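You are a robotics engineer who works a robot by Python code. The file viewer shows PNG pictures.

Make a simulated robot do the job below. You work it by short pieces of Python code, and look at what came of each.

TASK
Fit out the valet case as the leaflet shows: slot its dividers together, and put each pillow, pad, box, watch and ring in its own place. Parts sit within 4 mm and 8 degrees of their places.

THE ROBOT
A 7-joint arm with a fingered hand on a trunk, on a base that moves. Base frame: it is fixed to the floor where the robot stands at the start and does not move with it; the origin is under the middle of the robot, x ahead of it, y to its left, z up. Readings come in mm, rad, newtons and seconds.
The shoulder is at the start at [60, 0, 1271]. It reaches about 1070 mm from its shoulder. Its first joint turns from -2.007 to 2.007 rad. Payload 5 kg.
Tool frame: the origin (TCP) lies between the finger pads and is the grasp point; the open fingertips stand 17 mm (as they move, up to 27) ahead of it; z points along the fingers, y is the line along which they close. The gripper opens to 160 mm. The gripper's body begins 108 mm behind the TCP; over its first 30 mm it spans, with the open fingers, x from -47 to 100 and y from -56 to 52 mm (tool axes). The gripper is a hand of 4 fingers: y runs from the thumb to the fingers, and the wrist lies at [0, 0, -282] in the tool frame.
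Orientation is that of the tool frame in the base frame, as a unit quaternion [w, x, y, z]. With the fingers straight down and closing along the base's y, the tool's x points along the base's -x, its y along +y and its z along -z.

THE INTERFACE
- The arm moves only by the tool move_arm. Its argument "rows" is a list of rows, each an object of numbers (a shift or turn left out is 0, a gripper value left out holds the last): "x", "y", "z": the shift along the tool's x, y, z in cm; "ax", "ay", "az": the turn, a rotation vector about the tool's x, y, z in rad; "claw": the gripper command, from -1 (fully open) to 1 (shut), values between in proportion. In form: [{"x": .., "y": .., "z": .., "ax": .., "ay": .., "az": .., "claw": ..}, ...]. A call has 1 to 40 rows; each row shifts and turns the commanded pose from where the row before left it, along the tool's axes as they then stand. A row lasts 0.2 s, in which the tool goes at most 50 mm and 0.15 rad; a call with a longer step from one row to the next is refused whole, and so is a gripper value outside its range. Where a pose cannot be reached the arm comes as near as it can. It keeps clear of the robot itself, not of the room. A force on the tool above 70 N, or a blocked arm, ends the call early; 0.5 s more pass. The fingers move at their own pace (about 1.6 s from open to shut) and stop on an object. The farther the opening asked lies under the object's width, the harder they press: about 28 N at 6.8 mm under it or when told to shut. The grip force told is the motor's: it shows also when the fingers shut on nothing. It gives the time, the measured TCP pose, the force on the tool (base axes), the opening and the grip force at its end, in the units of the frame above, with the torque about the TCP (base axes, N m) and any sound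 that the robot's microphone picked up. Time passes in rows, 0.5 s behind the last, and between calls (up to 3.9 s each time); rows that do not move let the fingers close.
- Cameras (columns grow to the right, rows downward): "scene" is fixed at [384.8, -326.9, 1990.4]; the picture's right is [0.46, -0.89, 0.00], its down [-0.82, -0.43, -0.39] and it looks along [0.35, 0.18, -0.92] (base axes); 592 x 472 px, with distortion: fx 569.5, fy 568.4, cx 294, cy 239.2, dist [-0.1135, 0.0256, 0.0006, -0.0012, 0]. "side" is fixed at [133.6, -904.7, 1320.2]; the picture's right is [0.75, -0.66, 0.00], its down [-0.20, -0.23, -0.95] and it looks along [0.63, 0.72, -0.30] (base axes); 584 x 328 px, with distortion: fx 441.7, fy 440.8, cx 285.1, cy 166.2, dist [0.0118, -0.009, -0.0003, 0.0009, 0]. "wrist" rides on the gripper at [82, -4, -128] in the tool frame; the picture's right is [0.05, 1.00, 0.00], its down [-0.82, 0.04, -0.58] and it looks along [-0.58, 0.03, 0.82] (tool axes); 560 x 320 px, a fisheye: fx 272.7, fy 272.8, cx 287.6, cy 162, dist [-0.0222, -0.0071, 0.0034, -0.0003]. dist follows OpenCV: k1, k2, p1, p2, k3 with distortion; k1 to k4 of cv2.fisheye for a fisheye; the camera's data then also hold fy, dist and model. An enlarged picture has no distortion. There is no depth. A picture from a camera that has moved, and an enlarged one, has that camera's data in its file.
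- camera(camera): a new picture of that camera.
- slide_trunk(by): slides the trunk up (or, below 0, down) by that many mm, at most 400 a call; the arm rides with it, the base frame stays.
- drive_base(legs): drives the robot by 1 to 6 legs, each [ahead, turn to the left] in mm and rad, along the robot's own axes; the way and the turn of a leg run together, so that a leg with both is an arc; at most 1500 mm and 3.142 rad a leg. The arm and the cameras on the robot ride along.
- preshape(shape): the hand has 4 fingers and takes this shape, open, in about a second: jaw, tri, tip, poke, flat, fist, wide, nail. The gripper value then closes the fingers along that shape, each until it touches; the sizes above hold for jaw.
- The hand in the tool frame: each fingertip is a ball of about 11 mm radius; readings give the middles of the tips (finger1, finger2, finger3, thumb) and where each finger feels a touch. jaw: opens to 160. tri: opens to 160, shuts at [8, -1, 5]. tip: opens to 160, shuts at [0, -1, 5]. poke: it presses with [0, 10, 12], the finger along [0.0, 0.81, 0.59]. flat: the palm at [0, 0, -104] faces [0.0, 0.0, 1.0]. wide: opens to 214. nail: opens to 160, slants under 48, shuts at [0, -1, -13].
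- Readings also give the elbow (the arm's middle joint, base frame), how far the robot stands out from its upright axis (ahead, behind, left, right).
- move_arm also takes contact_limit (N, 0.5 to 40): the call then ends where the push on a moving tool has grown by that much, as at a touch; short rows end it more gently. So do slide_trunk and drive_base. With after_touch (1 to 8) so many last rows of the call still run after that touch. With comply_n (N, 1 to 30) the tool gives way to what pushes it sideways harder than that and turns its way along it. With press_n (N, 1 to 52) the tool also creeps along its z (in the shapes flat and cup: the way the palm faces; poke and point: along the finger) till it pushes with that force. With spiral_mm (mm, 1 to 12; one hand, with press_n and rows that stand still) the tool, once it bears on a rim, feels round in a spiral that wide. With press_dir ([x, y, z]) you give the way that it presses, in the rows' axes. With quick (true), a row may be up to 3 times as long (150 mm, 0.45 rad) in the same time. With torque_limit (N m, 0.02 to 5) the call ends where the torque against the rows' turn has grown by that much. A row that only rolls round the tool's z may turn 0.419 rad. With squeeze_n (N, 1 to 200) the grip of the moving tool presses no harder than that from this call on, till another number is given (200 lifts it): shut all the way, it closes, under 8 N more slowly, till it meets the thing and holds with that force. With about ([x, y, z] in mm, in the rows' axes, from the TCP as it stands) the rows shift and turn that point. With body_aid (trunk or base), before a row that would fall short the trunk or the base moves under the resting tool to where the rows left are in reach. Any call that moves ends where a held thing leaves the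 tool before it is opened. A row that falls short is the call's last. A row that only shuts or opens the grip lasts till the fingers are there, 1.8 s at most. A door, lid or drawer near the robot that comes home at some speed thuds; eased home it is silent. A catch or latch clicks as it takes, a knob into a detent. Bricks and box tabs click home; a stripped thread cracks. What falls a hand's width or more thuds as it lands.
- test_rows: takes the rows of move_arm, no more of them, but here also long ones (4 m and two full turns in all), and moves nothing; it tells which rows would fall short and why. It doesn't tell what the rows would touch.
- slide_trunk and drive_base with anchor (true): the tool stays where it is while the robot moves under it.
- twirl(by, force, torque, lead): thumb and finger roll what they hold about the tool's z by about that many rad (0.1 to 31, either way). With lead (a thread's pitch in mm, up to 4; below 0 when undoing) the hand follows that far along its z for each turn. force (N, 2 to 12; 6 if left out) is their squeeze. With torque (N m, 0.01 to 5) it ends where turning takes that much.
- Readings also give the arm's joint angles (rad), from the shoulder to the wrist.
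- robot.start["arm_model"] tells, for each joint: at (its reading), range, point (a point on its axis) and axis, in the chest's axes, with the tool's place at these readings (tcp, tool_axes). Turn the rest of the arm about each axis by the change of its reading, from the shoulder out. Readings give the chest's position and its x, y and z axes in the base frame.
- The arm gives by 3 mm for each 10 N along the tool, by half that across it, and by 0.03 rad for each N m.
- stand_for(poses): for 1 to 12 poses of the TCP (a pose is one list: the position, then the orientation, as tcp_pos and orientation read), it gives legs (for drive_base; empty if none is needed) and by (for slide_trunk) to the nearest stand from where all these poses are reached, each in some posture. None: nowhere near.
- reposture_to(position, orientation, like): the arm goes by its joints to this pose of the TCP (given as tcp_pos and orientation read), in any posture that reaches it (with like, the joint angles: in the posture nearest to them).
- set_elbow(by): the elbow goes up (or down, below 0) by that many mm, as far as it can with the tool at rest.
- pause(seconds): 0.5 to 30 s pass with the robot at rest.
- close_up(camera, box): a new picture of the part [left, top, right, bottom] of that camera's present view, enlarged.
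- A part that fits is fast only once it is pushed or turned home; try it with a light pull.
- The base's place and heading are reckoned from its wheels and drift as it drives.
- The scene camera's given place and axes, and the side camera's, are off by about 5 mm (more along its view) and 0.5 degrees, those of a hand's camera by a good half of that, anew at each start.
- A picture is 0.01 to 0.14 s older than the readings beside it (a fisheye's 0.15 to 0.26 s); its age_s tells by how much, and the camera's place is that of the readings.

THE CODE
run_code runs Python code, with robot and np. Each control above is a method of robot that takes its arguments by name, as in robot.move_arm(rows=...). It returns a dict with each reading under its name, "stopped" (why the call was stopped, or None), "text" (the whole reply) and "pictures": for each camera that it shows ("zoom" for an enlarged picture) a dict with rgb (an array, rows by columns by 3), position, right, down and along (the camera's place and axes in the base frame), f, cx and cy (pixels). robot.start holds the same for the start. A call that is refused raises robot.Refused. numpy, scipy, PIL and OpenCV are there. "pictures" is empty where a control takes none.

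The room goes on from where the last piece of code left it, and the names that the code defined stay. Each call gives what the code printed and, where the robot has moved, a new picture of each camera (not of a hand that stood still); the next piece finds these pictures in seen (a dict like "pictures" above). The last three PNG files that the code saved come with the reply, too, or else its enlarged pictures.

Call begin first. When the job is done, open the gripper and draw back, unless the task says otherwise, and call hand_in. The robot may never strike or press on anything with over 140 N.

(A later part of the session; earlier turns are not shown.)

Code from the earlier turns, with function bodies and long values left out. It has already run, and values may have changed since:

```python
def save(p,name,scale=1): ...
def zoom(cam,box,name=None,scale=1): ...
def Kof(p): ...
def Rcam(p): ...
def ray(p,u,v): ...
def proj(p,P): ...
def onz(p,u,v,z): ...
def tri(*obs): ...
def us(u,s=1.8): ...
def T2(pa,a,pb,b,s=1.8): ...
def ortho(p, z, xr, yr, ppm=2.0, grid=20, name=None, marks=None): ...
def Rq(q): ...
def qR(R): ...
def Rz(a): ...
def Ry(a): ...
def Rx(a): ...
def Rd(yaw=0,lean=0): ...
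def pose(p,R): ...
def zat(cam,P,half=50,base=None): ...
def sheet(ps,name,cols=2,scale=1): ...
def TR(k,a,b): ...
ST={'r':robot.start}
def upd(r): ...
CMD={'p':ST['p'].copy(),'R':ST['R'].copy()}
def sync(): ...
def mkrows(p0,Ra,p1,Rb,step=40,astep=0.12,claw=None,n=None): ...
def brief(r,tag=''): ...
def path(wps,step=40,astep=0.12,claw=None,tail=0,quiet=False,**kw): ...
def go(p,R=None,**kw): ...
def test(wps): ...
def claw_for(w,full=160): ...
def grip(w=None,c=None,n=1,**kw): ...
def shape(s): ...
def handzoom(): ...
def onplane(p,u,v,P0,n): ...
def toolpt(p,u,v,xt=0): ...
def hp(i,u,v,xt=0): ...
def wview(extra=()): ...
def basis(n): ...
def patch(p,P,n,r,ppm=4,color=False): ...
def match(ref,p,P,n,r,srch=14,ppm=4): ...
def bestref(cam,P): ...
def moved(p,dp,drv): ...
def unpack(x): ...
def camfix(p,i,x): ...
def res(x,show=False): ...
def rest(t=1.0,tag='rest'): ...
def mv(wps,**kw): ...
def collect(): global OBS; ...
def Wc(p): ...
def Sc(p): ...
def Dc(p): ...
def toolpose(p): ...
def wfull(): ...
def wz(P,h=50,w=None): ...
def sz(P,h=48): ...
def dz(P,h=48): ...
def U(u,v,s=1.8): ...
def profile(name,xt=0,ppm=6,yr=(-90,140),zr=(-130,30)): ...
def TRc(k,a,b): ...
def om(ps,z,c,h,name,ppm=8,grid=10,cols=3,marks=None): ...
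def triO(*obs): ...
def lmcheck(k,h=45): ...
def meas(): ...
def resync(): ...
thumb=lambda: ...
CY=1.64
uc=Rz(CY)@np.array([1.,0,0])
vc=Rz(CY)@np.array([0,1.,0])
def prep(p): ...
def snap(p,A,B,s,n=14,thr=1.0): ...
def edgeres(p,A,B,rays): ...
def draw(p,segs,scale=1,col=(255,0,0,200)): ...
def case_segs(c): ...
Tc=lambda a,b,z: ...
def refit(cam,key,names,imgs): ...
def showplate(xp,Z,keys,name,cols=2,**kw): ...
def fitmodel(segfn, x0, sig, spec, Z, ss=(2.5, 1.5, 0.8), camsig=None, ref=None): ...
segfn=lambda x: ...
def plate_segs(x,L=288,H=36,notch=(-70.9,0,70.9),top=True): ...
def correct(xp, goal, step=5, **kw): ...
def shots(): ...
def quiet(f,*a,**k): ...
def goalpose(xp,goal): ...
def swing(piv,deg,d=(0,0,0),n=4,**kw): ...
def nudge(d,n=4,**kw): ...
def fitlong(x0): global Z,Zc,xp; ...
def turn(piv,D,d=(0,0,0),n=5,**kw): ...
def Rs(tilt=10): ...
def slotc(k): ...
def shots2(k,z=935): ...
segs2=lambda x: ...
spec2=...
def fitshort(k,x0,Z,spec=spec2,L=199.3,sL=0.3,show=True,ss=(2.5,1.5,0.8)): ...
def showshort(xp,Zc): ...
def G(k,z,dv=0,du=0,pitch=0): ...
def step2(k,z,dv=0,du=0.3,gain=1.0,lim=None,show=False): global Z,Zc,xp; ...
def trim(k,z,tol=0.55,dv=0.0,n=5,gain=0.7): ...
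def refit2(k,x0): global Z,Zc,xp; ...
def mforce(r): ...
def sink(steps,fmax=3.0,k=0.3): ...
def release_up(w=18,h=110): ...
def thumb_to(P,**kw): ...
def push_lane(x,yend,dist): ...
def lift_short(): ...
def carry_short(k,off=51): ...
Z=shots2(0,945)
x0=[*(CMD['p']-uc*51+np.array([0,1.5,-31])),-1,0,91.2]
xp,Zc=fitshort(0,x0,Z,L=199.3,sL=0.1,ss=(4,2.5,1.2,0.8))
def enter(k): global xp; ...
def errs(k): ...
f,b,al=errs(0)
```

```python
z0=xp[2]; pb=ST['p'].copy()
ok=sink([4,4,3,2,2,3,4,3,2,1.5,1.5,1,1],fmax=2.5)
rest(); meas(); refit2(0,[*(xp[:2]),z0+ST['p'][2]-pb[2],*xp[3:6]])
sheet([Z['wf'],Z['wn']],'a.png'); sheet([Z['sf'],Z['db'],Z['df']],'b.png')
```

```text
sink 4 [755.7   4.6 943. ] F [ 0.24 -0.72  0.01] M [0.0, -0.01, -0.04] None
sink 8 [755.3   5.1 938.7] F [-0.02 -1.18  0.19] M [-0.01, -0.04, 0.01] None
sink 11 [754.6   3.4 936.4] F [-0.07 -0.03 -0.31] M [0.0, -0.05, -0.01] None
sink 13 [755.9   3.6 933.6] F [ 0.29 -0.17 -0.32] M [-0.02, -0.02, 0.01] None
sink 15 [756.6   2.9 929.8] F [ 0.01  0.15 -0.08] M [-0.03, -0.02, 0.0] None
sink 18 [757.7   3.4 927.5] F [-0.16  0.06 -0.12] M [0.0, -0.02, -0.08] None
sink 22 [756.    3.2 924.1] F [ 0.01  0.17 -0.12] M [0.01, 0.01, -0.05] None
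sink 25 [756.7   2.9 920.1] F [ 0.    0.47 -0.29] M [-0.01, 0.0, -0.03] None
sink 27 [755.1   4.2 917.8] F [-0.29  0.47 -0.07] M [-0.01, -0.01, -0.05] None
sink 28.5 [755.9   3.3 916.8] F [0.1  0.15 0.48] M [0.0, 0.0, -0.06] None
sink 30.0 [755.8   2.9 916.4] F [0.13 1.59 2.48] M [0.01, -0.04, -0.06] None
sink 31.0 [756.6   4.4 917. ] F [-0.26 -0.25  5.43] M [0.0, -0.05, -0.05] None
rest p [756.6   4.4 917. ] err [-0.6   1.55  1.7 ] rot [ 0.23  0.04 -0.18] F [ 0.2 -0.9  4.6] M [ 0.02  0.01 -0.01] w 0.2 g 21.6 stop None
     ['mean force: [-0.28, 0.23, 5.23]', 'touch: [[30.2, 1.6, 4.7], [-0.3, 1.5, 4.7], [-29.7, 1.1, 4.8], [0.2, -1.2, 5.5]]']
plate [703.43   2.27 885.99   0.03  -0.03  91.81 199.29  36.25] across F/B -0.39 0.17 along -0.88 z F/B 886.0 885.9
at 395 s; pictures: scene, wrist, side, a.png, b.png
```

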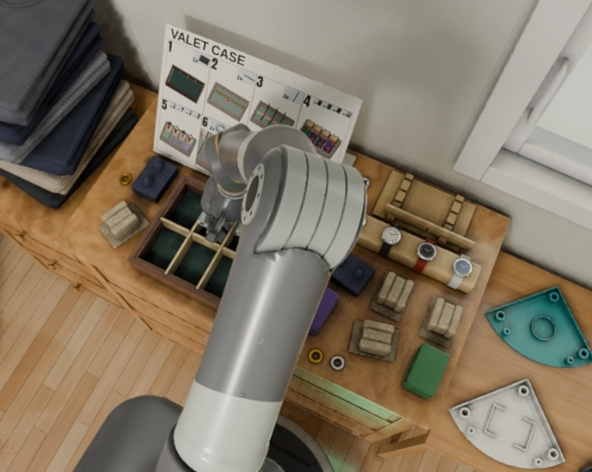

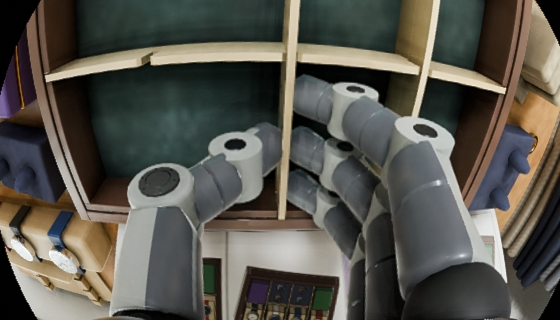

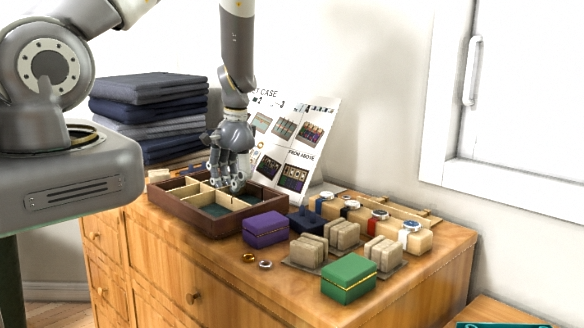

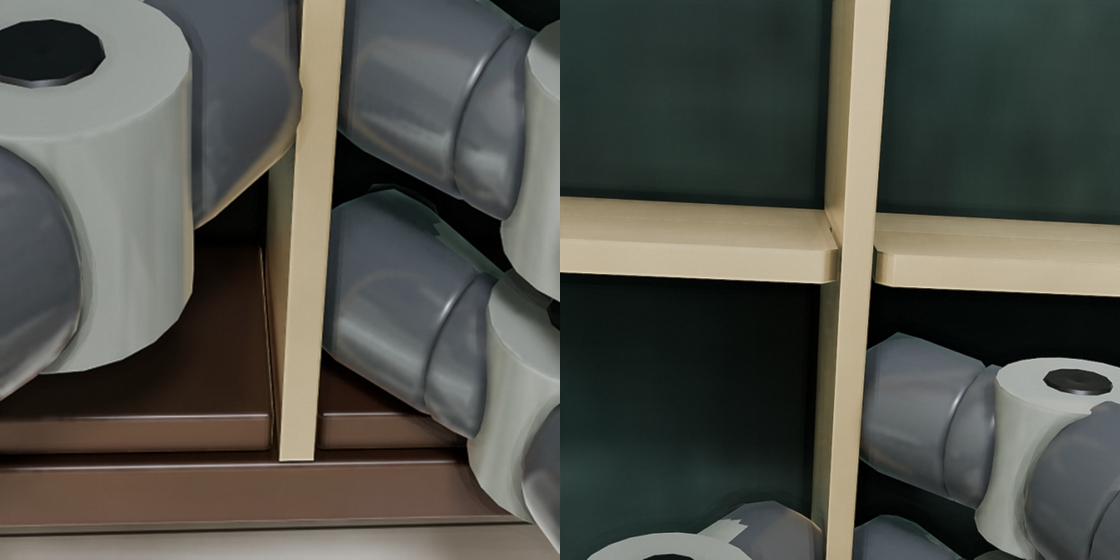

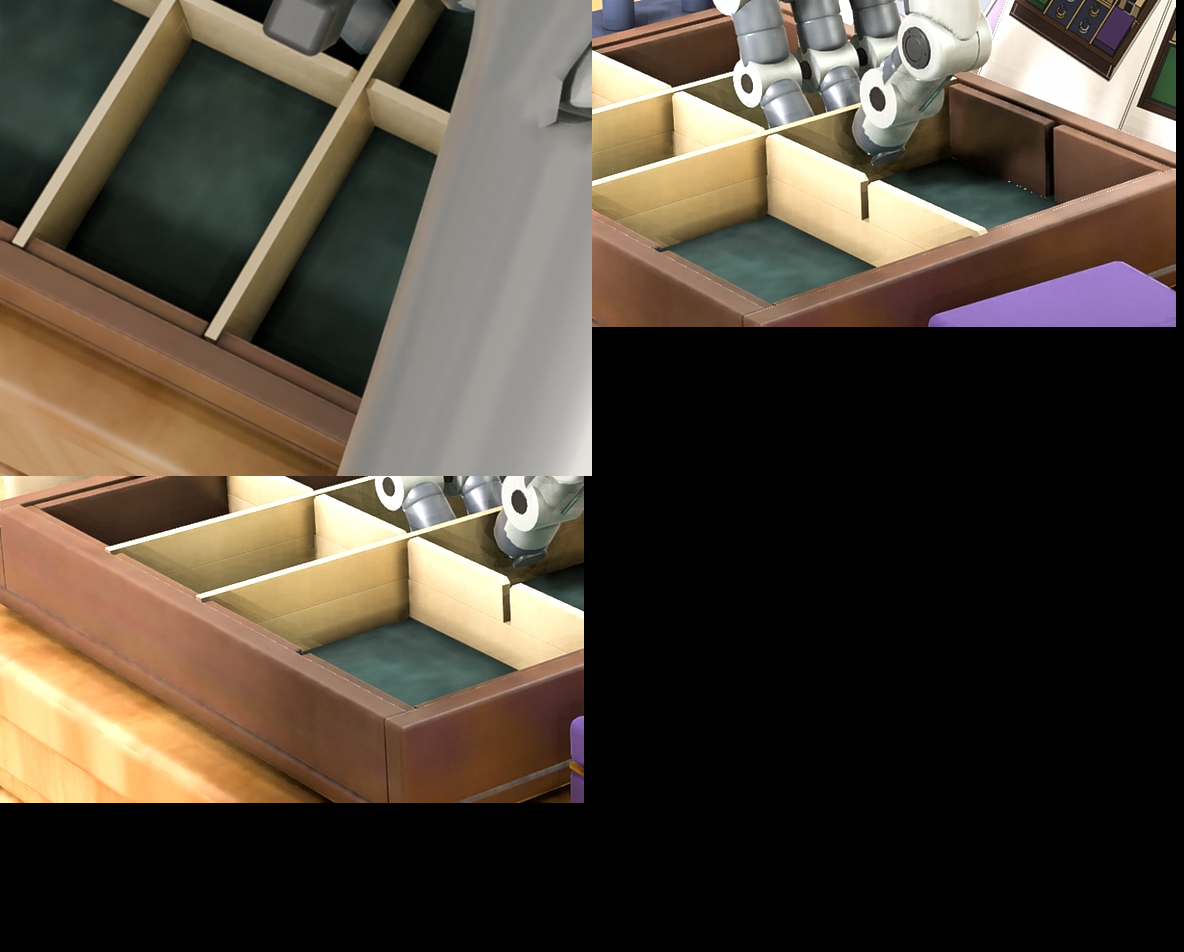

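```python
release_up(); resync()
Rg=Rz(1.75)@Rd(-90,5)
mv([((730,-200,1030),Rd(-30)),((900,-390,1010),Rg),((960,-403,975),Rg)],claw=claw_for(13)); resync()
mv([((960.5,-403,945),Rg,10)]); resync()
Zs=wz((950,-390,914),110); ortho(Zs,914,(880,1000),(-470,-320),6,10,'b.png');
save(dz((950,-410,925),50),'c.png',1.7)
```

```text
nudge p [756.7   4.  917.1] err [-0.5   1.15  0.6 ] rot [ 0.23  0.04 -0.18] F [0.3 1.  3.7] M [ 0.04  0.   -0.08] w 0.2 g 22.1 stop None
     ['touch: [[30.1, 1.8, 4.7], [0.2, 2.1, 5.7], [-30.7, 0.8, 4.9], [0.3, -1.6, 4.2]]', "joints allow a turn about the tool's z of: [5.585, -2.269]"]
grip p [756.5   4.1 917. ] err [-0.7   1.25  0.5 ] rot [ 0.12 -0.08 -0.07] F [-1.3 -0.7  0.6] M [-0.03  0.    0.  ] w 16.9 g 0.0 stop None
     ['mean force: [-0.32, 0.2, 1.14]', "joints allow a turn about the tool's z of: [5.585, -2.269]"]
at p [ 756.9    5.3 1026. ] err [-0.3   2.45 -0.5 ] rot [ 0.12 -0.08 -0.07] F [-0.7 -0.4 -0.4] M [0.   0.01 0.03] w 16.9 g 0.0 stop None
     ['mean force: [-0.03, -0.15, 0.25]']
resync [ 757.21    4.56 1025.41] e [ 0.    1.71 -1.09] [ 0.15  0.04 -0.09]
at p [ 958.8 -405.7  976.7] err [-1.2 -2.7  1.7] rot [ 0.01 -0.11 -0.05] F [-0.2  0.2  0.3] M [0. 0. 0.] w 12.8 g 0.0 stop None
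     ['mean force: [0.06, -0.16, 0.16]']
resync [ 958.71 -406.44  977.57] e [-1.29 -3.44  2.57] [ 0.02 -0.12 -0.14]
at p [ 958.6 -402.4  944.6] err [-1.9  0.6 -0.4] rot [ 0.01 -0.11 -0.05] F [-0.4  0.6 -0.6] M [-0.02  0.05  0.05] w 12.8 g 0.1 stop None
     ['mean force: [-0.13, 0.09, 0.26]']
resync [ 958.66 -402.61  944.52] e [-1.84  0.39 -0.48] [ 0.03 -0.19 -0.11]
at 407 s; pictures: scene, wrist, side, b.png, c.png
```

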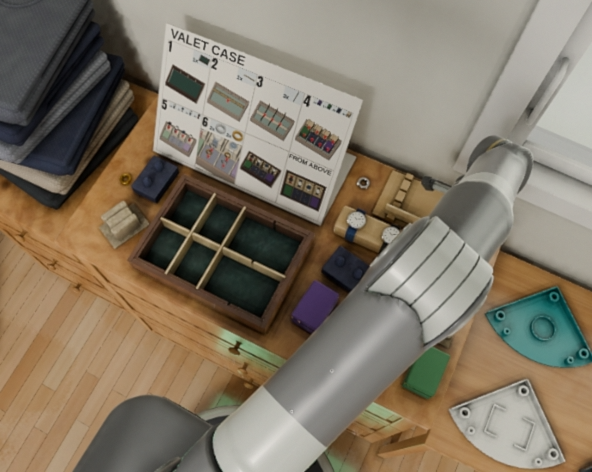

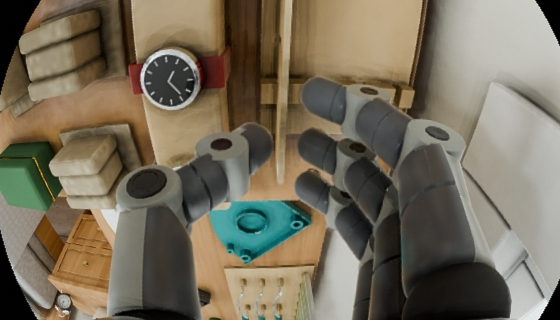

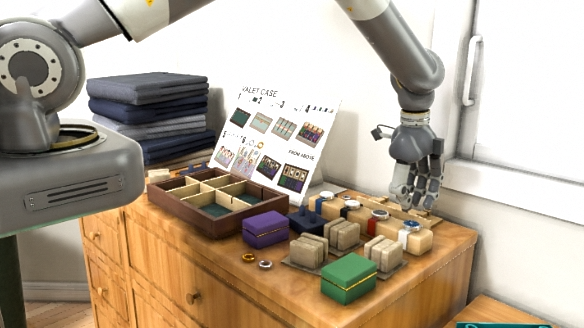

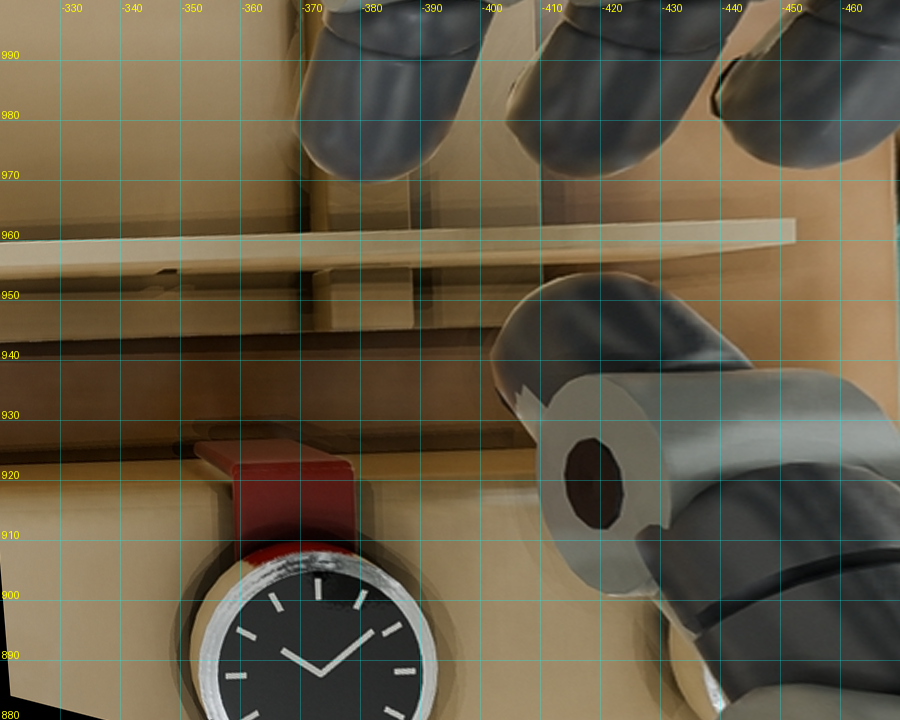

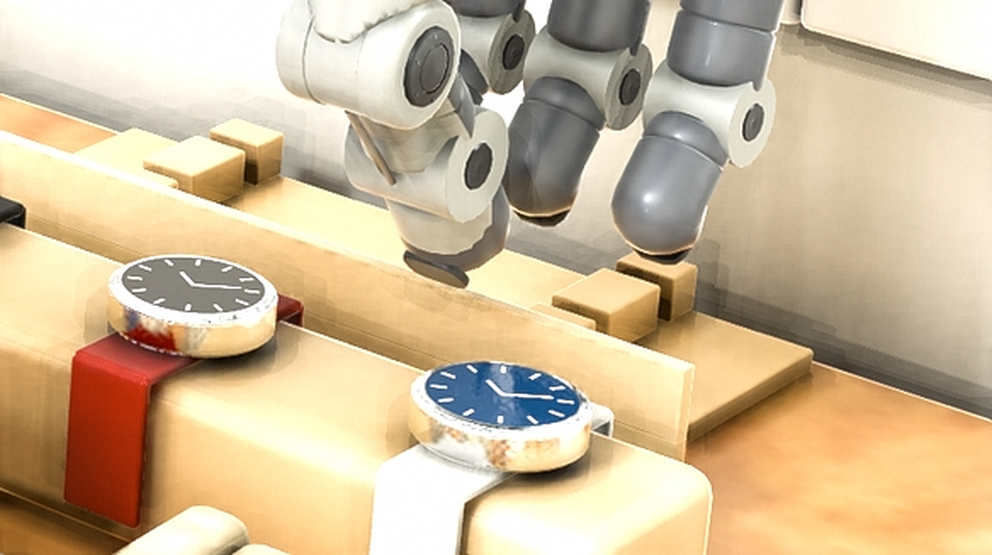

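```python
mv([((960.3,-404,932),Rg,4)]); resync()
r=path([((960.3,-404,910),Rg,3)],contact_limit=2.5); rest(); resync()
assert not r['stopped'] and abs(CMD['p'][0]-960.3)<2.5
lift_short(); carry_short(-1,52)
Z=shots2(-1,945)
x0=[*(CMD['p']-uc*52+np.array([0,1.5,-33])),-1.5,-1,91.2]
xp,Zc=fitshort(-1,x0,Z,L=199.3,sL=0.1,ss=(4,2.5,1.2,0.8)); showshort(xp,Zc)
```

```text
at p [ 960.6 -404.3  931. ] err [ 0.3 -0.3 -1. ] rot [ 0.01 -0.11 -0.05] F [0.6 0.8 0.3] M [0.03 0.   0.  ] w 12.8 g 0.1 stop None
     ['mean force: [-0.14, -0.01, 0.14]']
resync [ 960.87 -404.21  930.43] e [ 0.57 -0.21 -1.57] [ 0.05 -0.1  -0.07]
 p [ 960.5 -403.9  910.6] err [0.2 0.1 0.6] rot [-0.09  0.3   0.27] F [-1.2 -0.7  0.4] M [-0.01 -0.02  0.01] w 12.8 g 0.0 stop None
     ["joints allow a turn about the tool's z of: [4.363, -2.967]"]
rest p [ 960.5 -403.8  910.6] err [0.2 0.2 0.6] rot [-0.09  0.3   0.27] F [-0.6 -0.6 -0.8] M [0.   0.06 0.  ] w 12.8 g 0.2 stop None
     ['mean force: [0.11, 0.14, 0.01]']
resync [ 960.16 -404.18  910.71] e [-0.14 -0.18  0.71] [-0.21  0.29  0.31]
grip p [ 960.5 -403.8  910.6] err [ 0.34  0.38 -0.11] rot [ 0.12  0.   -0.03] F [-0.2  0.1  0.1] M [-0.01  0.02 -0.02] w 7.0 g 0.2 stop None
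     ['mean force: [0.09, -0.07, 0.01]', "joints allow a turn about the tool's z of: [4.363, -2.967]"]
grip p [ 960.5 -403.8  910.6] err [ 0.34  0.38 -0.11] rot [ 0.12  0.   -0.03] F [-0.5  0.2 -0.5] M [-0.01  0.02  0.  ] w 0.2 g 6.4 stop None
     ['mean force: [0.12, 0.02, 0.23]', 'touch: [[29.5, 1.4, 4.9], [0.7, 0.8, 5.7], [-29.9, 1.1, 5.3], [-0.7, -3.8, 5.6]]', "joints allow a turn about the tool's z of: [4.363, -2.967]"]
grip p [ 960.6 -403.8  910.6] err [ 0.44  0.38 -0.11] rot [ 0.12  0.   -0.03] F [ 0.5  0.1 -1.5] M [ 0.02 -0.01 -0.01] w 0.0 g 21.5 stop None
     ['mean force: [0.07, -0.36, 0.07]', 'touch: [[29.7, 1.4, 5.3], [0.3, 0.6, 4.7], [-30.2, 1.4, 5.0], [-0.8, -3.1, 4.5]]', "joints allow a turn about the tool's z of: [4.363, -2.967]"]
rest p [ 941.1 -403.8  990.1] err [ 0.94  0.38 -0.61] rot [ 0.12  0.   -0.03] F [ 1.  -0.3 -1. ] M [-0.01  0.03  0.  ] w 0.0 g 21.5 stop None
     ['mean force: [0.18, 0.38, -0.1]', 'touch: [[30.3, 0.8, 4.3], [-0.1, 1.3, 5.7], [-30.2, 1.0, 4.8], [-0.4, -2.5, 4.2]]']
at p [ 761.4  -64.5 1001.1] err [3.09 2.48 1.1 ] rot [ 0.22  0.14 -0.14] F [ 0.5 -0.5 -0.4] M [-0.01 -0.01  0.01] w 0.0 g 22.5 stop None
     ['mean force: [-0.13, -0.1, -0.19]', 'touch: [[30.3, 2.6, 5.0], [-0.1, 1.0, 5.2], [-30.0, 0.8, 4.6], [-0.6, -2.9, 5.7]]']
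resync [ 761.6   -64.48 1001.08] e [3.3  2.51 1.08] [ 0.27  0.14 -0.28]
at p [755.7 -67.2 971.1] err [-2.61 -0.22 -0.9 ] rot [-0.12 -0.12  0.3 ] F [-0.5 -0.7 -1. ] M [-0.01  0.    0.  ] w 0.0 g 21.8 stop None
     ['mean force: [-0.24, 0.02, -0.28]', 'touch: [[30.2, 2.4, 5.2], [0.5, 0.3, 4.6], [-29.9, 0.5, 5.3], [-0.4, -3.1, 4.9]]']
resync [756.26 -67.02 971.41] e [-2.04 -0.04 -0.59] [-0.13 -0.15  0.27]
fit [703.29 -68.2  939.61  -0.47   0.23  90.92 201.52  36.3 ] wcam [-0.    0.16  0.21 -0.42  0.09 -1.11]
   [('wf', 'bf', 1, -0.16), ('wf', 'tb', 5, -0.02), ('wf', 'tf', 13, 0.0), ('wn', 'bf', 6, -0.01), ('wn', 'bf', 4, -0.01), ('wn', 'tb', 8, 0.04), ('sf', 'bf', 20, 0.05), ('sf', 'tb', 24, -0.06), ('sf', 'lb', 2, -0.03), ('db', 'bf', 19, -0.02), ('db', 'bf', 12, -0.0), ('db', 'tb', 12, -0.0), ('db', 'rf', 5, -0.03), ('db', 'nf0-1', 5, -0.05), ('db', 'nf0+1', 5, 0.01), ('df', 'bf', 20, -0.02), ('df', 'tb', 18, 0.02), ('df', 'lb', 5, -0.01), ('df', 'nf0-1', 5, -0.02), ('df', 'nf0+1', 5, 0.12)]
plate [703.29 -68.2  939.61  -0.47   0.23  90.92 201.52  36.3 ] across F/B 1.57 -0.86 along -3.03 z F/B 938.8 940.4
at 429 s; pictures: scene, wrist, side, a.png, b.png
```

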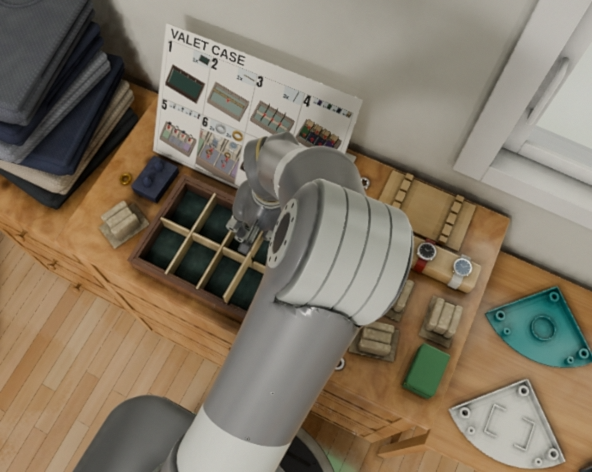

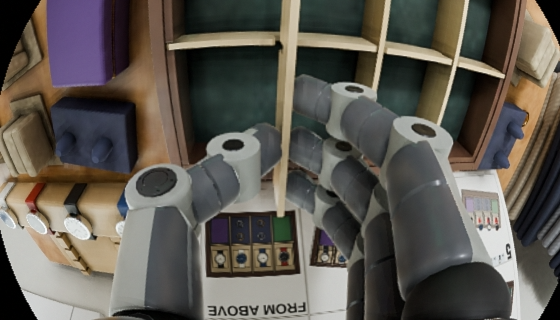

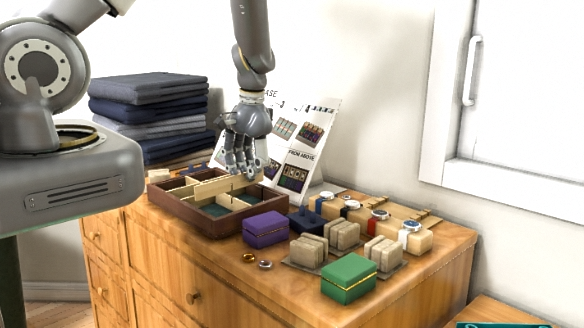

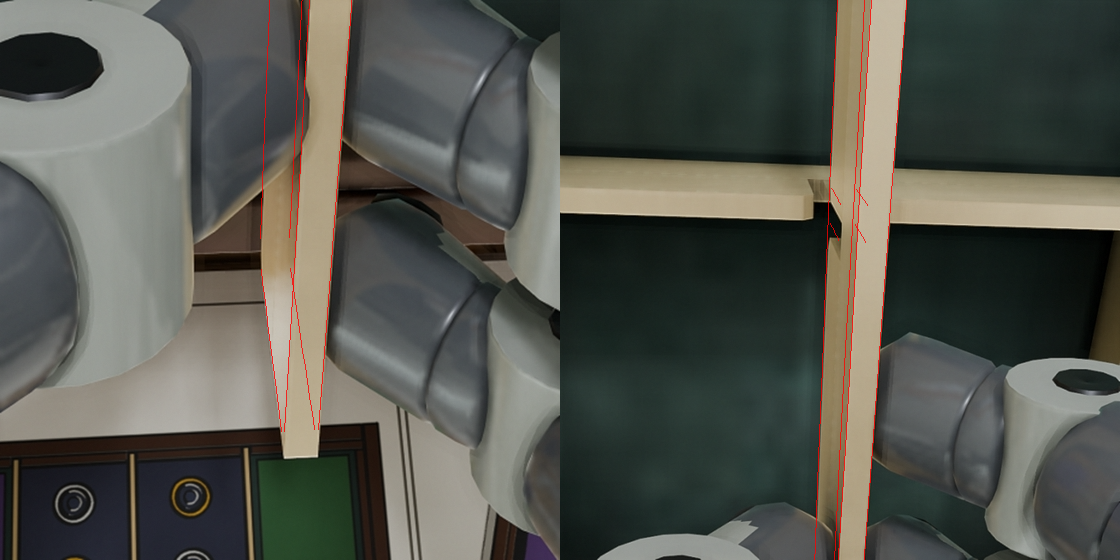

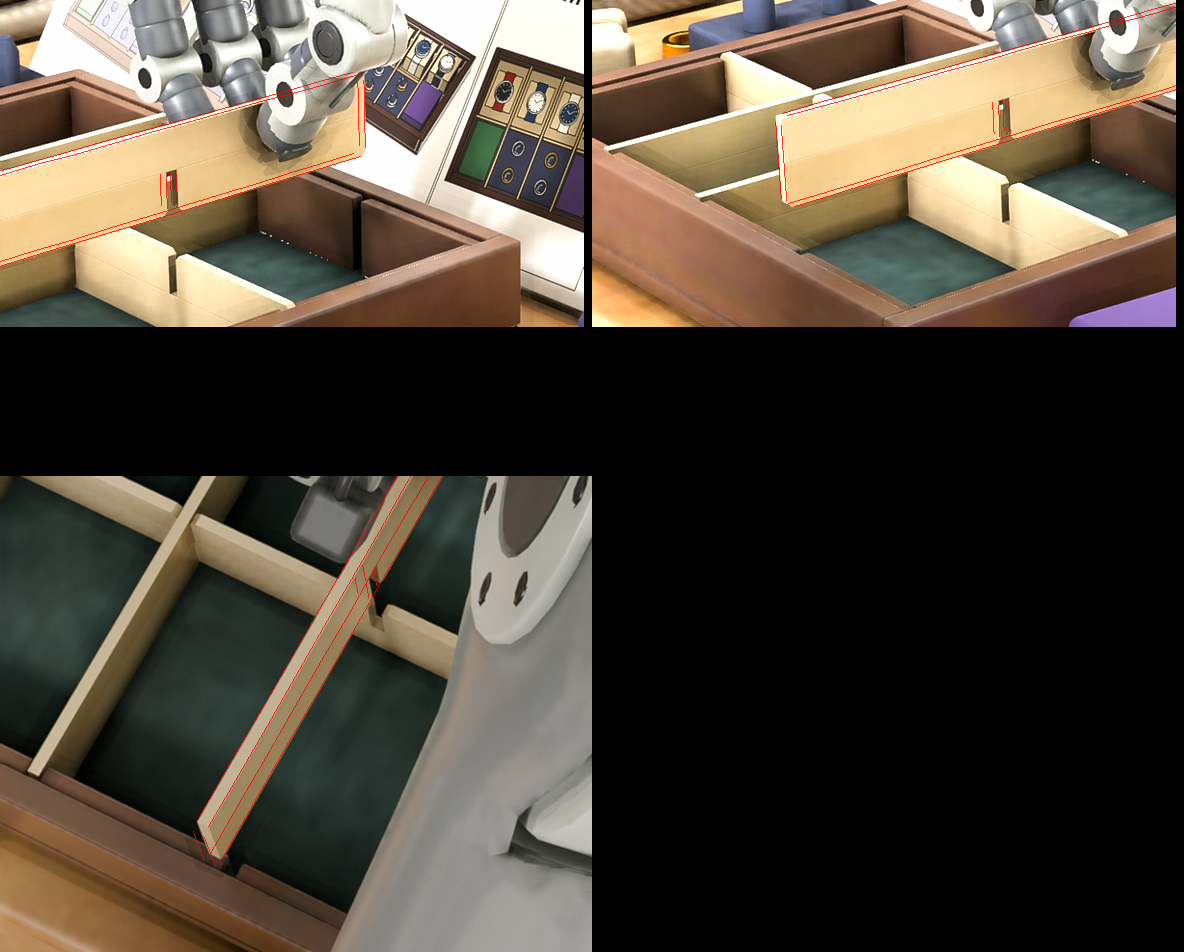

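```python
def segs2(x):
    S=plate_segs(x[:6],L=199.3,H=x[7],notch=(0,),top=False)
    R=Rz(x[5])@Ry(x[4])@Rx(x[3]); T=lambda a,b,z: np.array(x[:3])+R@np.array([a,b,z])
    S['er']=(T(-1.5,-99.65,x[7]),T(1.5,-99.65,x[7])); S['el']=(T(-1.5,99.65,x[7]),T(1.5,99.65,x[7]))
    return S
spec2['wf'].append('er'); spec2['sf']=[('bf',0.55,0.97),('tb',0.6,1),('lb',0.4,1)]
x0=list(xp[:6]); x0[0]+=1.8
xp,Zc=fitshort(-1,x0,Z,L=199.3,sL=0.1,ss=(1.5,1.0,0.8)); showshort(xp,Zc)
```

```text
fit [703.42 -68.15 939.57  -0.45   0.17  90.95 199.3   36.32] wcam [-1.93  0.22 -0.19 -0.66  0.59 -0.72]
   [('wf', 'bf', 2, -0.28), ('wf', 'tb', 5, -0.02), ('wf', 'tf', 13, 0.0), ('wf', 'er', 5, -0.02), ('wn', 'bf', 6, -0.02), ('wn', 'bf', 5, -0.01), ('wn', 'tb', 9, 0.04), ('sf', 'bf', 20, 0.06), ('sf', 'tb', 19, -0.08), ('sf', 'lb', 2, -0.88), ('db', 'bf', 20, -0.03), ('db', 'bf', 12, -0.01), ('db', 'tb', 12, -0.01), ('db', 'rf', 2, -0.8), ('db', 'nf0-1', 5, 0.04), ('db', 'nf0+1', 4, 0.07), ('df', 'bf', 20, -0.02), ('df', 'tb', 18, 0.02), ('df', 'nf0-1', 5, 0.06), ('df', 'nf0+1', 4, 0.15)]
plate [703.42 -68.15 939.57  -0.45   0.17  90.95 199.3   36.32] across F/B 1.57 -0.76 along -2.9 z F/B 938.8 940.3
at 429 s; pictures: a.png, b.png
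```

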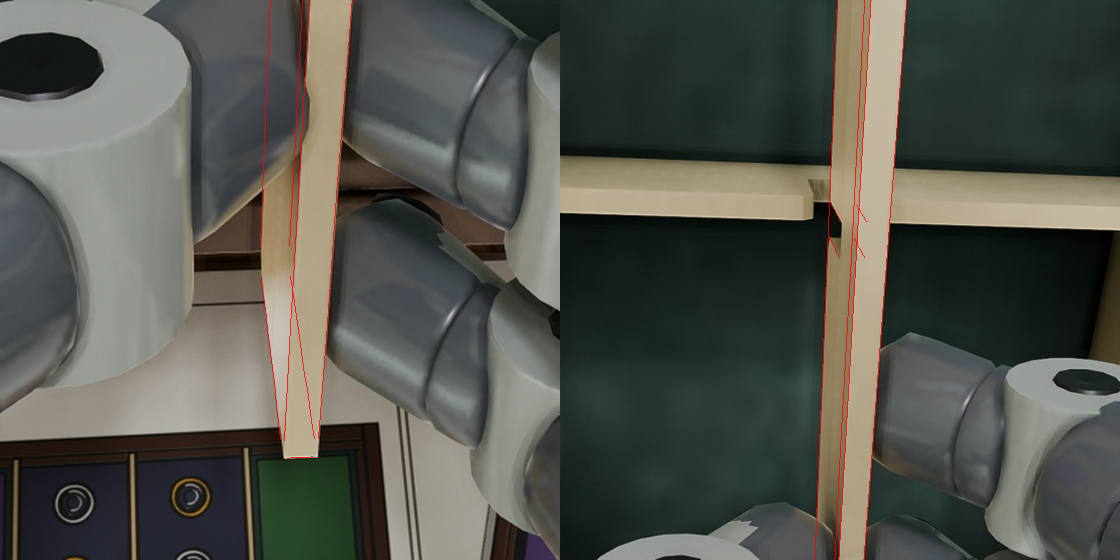

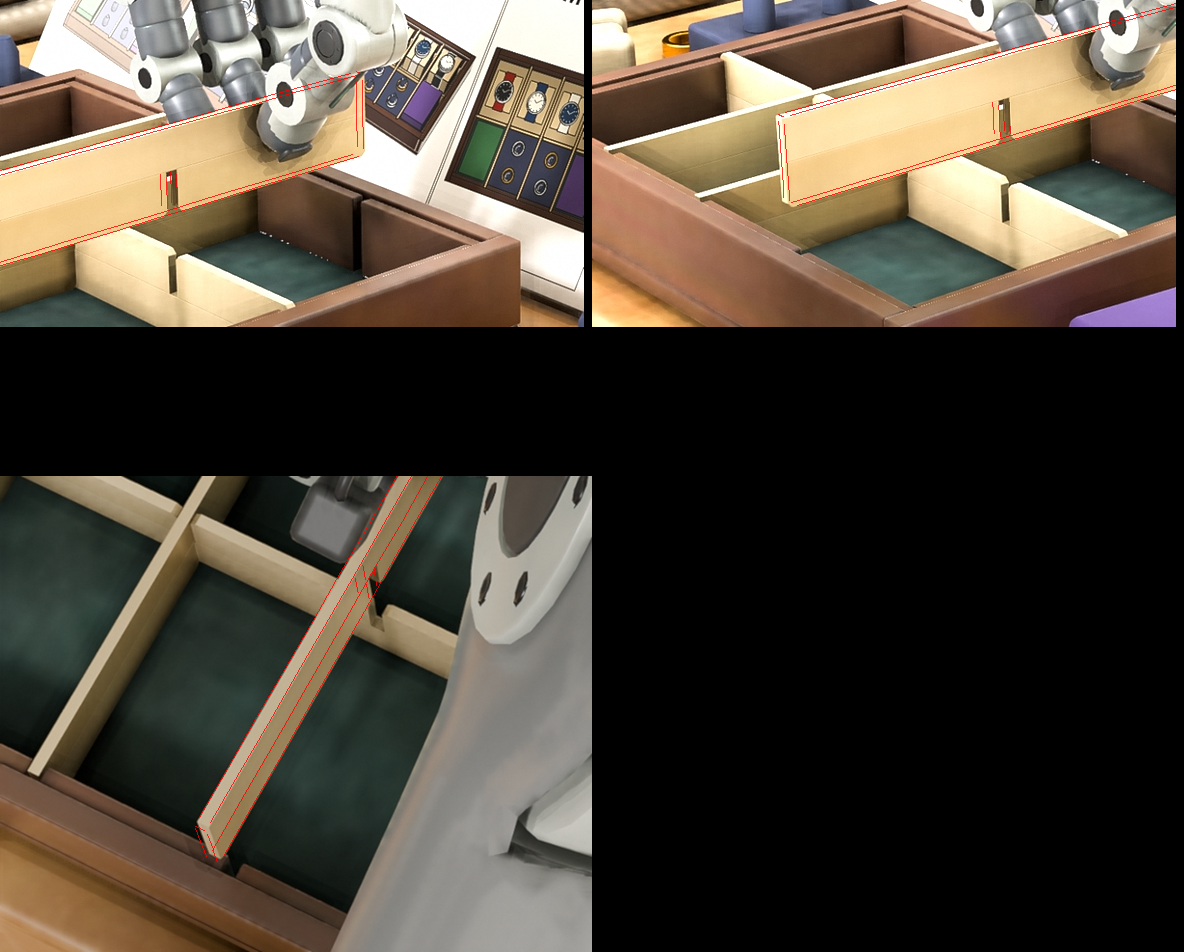

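```python
DU=-1.6
def errs(k):
    d=xp[:3]-slotc(k); da=np.radians(xp[5]-CY-90)*97
    return d@vc-da,d@vc+da,d@uc-DU+0.3
k=-1
g=G(k,928,du=DU); correct(xp,g); meas(); refit2(k,g)
step2(k,923.6,du=DU,gain=0.6)
ok=trim(k,923.0); print('trimmed',ok)
if ok:
    nudge((0,0,-5),n=5); rest(); meas(); refit2(k,[*(xp[:3]+np.array([0,0,-5])),*xp[3:6]])
sheet([Z['wf'],Z['wn']],'a.png'); sheet([Z['sf'],Z['db'],Z['df']],'b.png')
```

```text
at p [758.1 -68.1 959.4] err [ 0.29 -1.26 -0.02] rot [ 0.07  0.12 -0.16] F [ 0.2  0.3 -0.8] M [0.01 0.   0.01] w 0.0 g 22.0 stop None
     ['mean force: [0.2, -0.02, -0.23]', 'touch: [[30.7, 0.5, 5.5], [0.1, 1.3, 4.4], [-30.1, 1.4, 4.7], [-0.3, -3.0, 4.1]]']
plate [704.63 -69.65 929.34   0.31  -0.09  91.4  199.3   36.32] across F/B -0.72 -1.54 along -1.73 z F/B 929.9 928.8
rest p [759.2 -67.  953.5] err [ 1.43 -1.   -0.36] rot [ 0.12  0.31 -0.31] F [ 0.7 -0.8 -0.9] M [ 0.02 -0.02  0.  ] w 0.0 g 21.9 stop None
     ['mean force: [-0.1, 0.06, -0.04]', 'touch: [[30.2, 1.2, 4.6], [-0.4, 1.2, 5.8], [-30.2, 1.2, 5.0], [0.0, -2.9, 5.0]]']
plate [704.4  -69.05 923.53   0.13  -0.04  91.17 199.3   36.35] across F/B 0.27 -1.31 along -1.94 z F/B 923.7 923.3
rest p [758.7 -65.9 954.1] err [ 0.72 -0.57  0.77] rot [ 0.12  0.28 -0.18] F [ 0.1 -0.1 -0.4] M [ 0.01  0.04 -0.02] w 0.0 g 21.2 stop None
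     ['mean force: [0.09, 0.13, 0.04]', 'touch: [[29.0, 0.6, 5.6], [0.8, 1.4, 5.3], [-29.8, 0.8, 4.6], [0.3, -2.7, 5.0]]']
plate [704.58 -68.54 922.97   0.34  -0.23  92.01 199.3   36.41] across F/B -0.65 0.6 along -1.75 z F/B 923.5 922.4
rest p [759.8 -65.5 953.9] err [1.71 0.05 0.54] rot [0.12 0.28 0.08] F [ 0.1  0.3 -0.8] M [ 0.   -0.01  0.02] w 0.0 g 21.6 stop None
     ['mean force: [0.11, -0.17, -0.25]', 'touch: [[30.1, 1.0, 5.2], [0.4, 0.8, 5.8], [-29.8, 1.1, 4.6], [0.0, -3.2, 4.8]]']
plate [704.46 -68.67 922.23   0.23  -0.15  91.81 199.3   36.37] across F/B -0.43 0.14 along -1.87 z F/B 922.6 921.8
trimmed True
nudge p [757.3 -66.7 949.6] err [-0.79 -1.15  1.24] rot [0.12 0.28 0.08] F [-0.3  0.1 -0.6] M [0.05 0.   0.02] w 0.0 g 21.9 stop None
     ['touch: [[30.1, 1.5, 4.6], [-0.6, 1.5, 5.4], [-30.1, 1.0, 4.6], [-0.2, -3.9, 5.0]]', "joints allow a turn about the tool's z of: [5.76, -2.269]"]
rest p [757.3 -66.6 949.7] err [-0.79 -1.05  1.34] rot [0.01 0.28 0.08] F [-0.3 -0.4 -0.7] M [-0.03  0.   -0.01] w 0.0 g 22.5 stop None
     ['mean force: [0.0, -0.27, -0.14]', 'touch: [[30.2, 1.6, 4.6], [-0.4, 0.7, 5.2], [-30.0, 0.8, 5.0], [0.1, -2.8, 5.9]]']
plate [704.84 -68.84 918.06   0.19   0.31  91.6  199.3   36.35] across F/B -0.25 -0.4 along -1.5 z F/B 918.4 917.7
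at 438 s; pictures: scene, wrist, side, a.png, b.png
```

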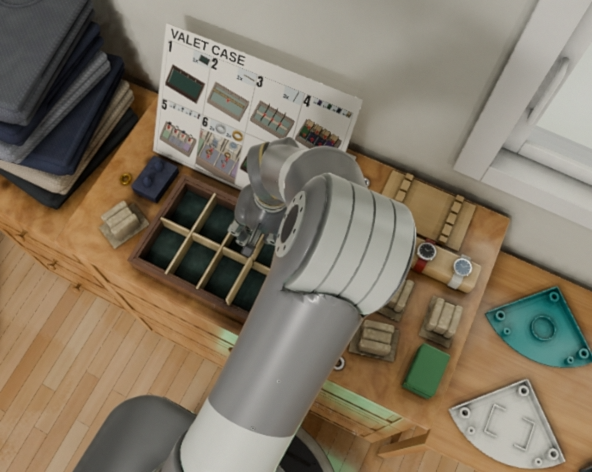

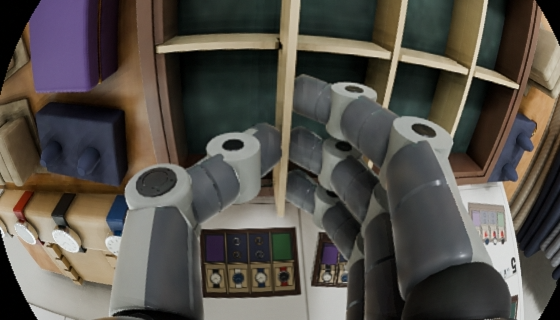

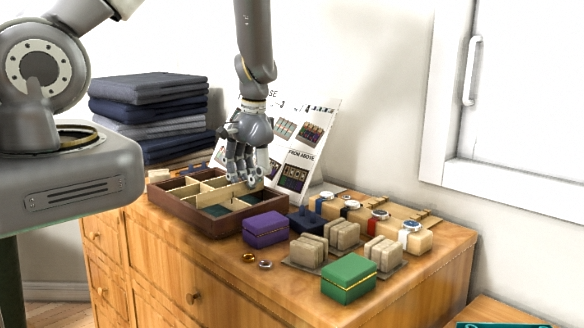

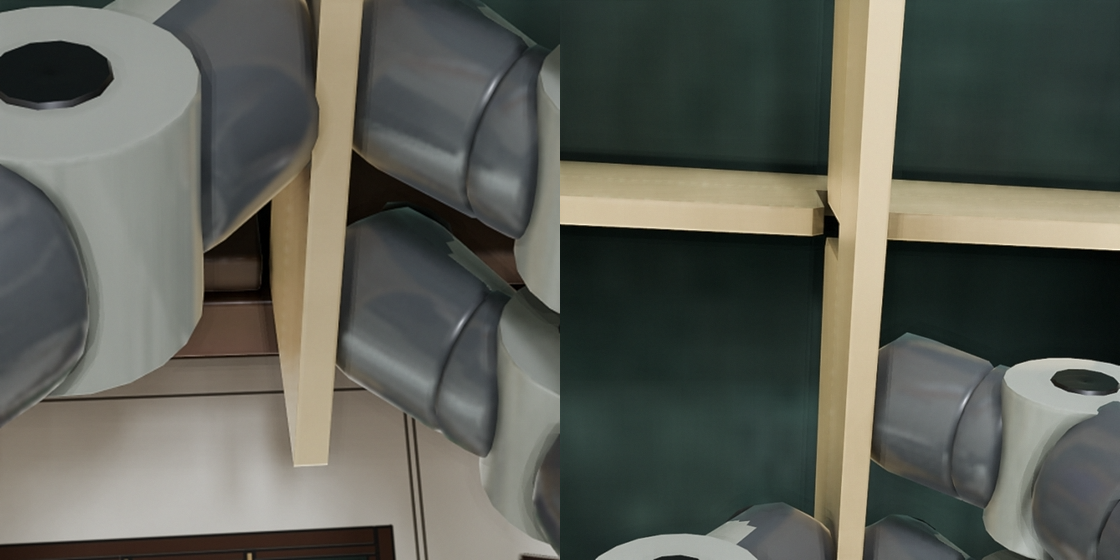

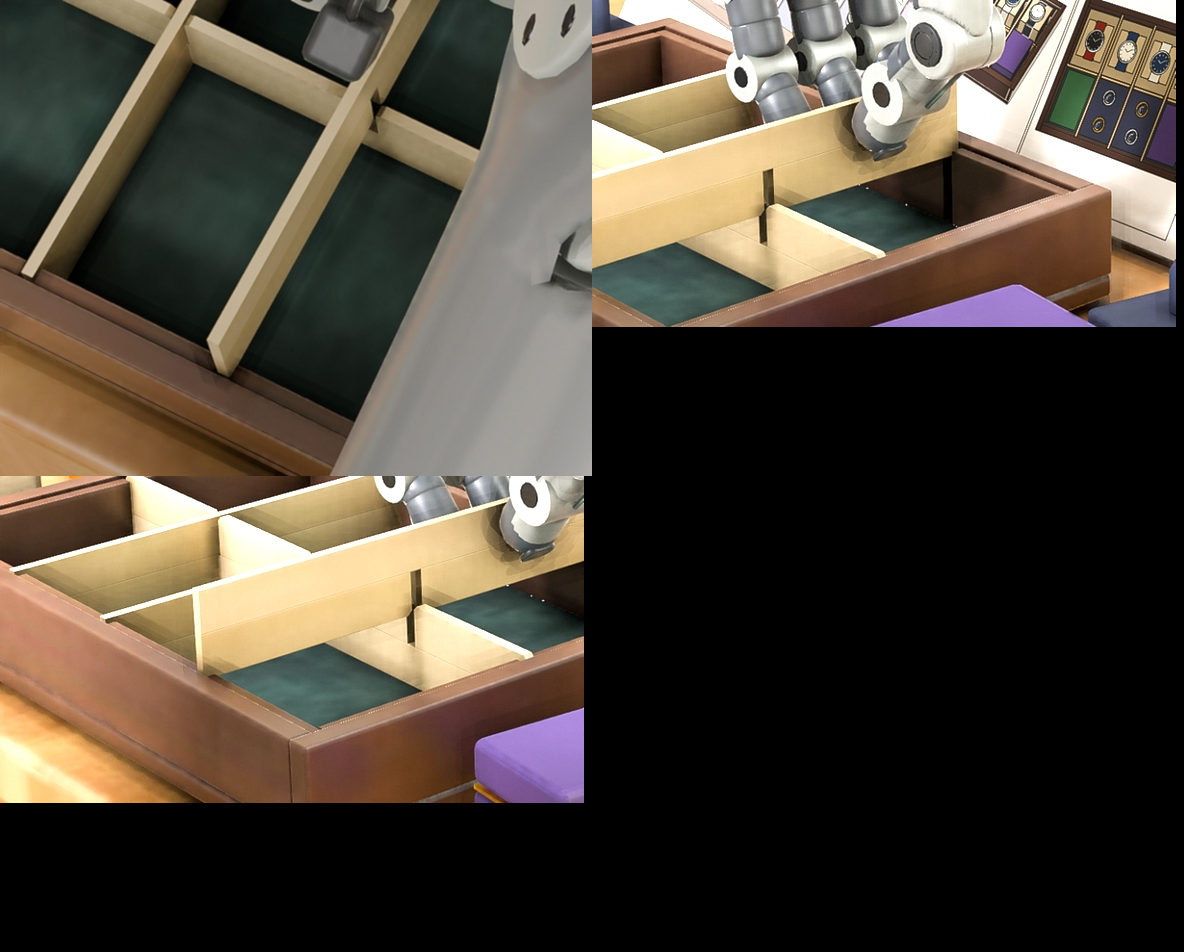

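```python
z0=xp[2]; pb=ST['p'].copy()
ok=sink([2.5],fmax=1.0) and sink([4,4,3,2,2,3,4,3,2,1.5,1.5,1,1],fmax=2.5)
rest(); meas(); refit2(-1,[*(xp[:2]),z0+ST['p'][2]-pb[2],*xp[3:6]])
sheet([Z['wf'],Z['wn']],'a.png'); sheet([Z['sf'],Z['db'],Z['df']],'b.png')
```

```text
sink 2.5 [757.9 -66.  948.5] F [ 0.25 -0.49  0.02] M [-0.01, -0.02, -0.01] None
sink 4 [758.1 -66.3 942.5] F [ 0.23 -0.34 -0.11] M [0.04, 0.0, -0.03] None
sink 8 [757.8 -66.8 937.6] F [-0.47  0.33 -0.32] M [0.04, -0.01, -0.08] None
sink 11 [757.1 -66.5 934.6] F [-0.04  0.19 -0.27] M [0.04, 0.02, -0.1] None
sink 13 [757.8 -65.6 933.8] F [ 0.38 -0.32 -0.03] M [0.01, 0.03, -0.03] None
sink 15 [757.9 -66.3 930. ] F [-0.31 -0.43 -0.4 ] M [0.02, 0.0, -0.06] None
sink 18 [757.6 -66.7 927.1] F [-0.1  -0.35 -0.17] M [0.01, 0.0, -0.08] None
sink 22 [758.1 -66.9 924.3] F [ 0.02  0.34 -0.17] M [0.02, 0.0, -0.06] None
sink 25 [758.3 -67.6 919.6] F [ 0.23  1.1  -0.04] M [-0.02, 0.0, -0.1] None
sink 27 [758.8 -65.8 917.7] F [ 0.02  0.18 -0.23] M [0.02, -0.03, -0.05] None
sink 28.5 [758.3 -66.4 917.9] F [0.74 0.71 1.72] M [-0.04, -0.03, -0.05] None
sink 30.0 [758.3 -66.2 917.7] F [0.09 0.15 6.01] M [-0.01, -0.02, -0.05] None
rest p [758.4 -66.2 917.7] err [ 0.02 -1.19  1.84] rot [ 0.24  0.17 -0.04] F [0.  0.3 5.9] M [-0.04 -0.02 -0.04] w 0.0 g 22.0 stop None
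     ['mean force: [-0.02, 0.01, 5.85]', 'touch: [[30.7, 2.0, 4.8], [-0.1, 1.3, 5.4], [-29.3, 0.9, 4.3], [-0.5, -2.9, 5.2]]']
plate [707.35 -68.19 883.41   0.13  -0.36  91.76 199.3   38.64] across F/B 0.05 0.45 along 1.03 z F/B 883.6 883.2
at 455 s; pictures: scene, wrist, side, a.png, b.png
```

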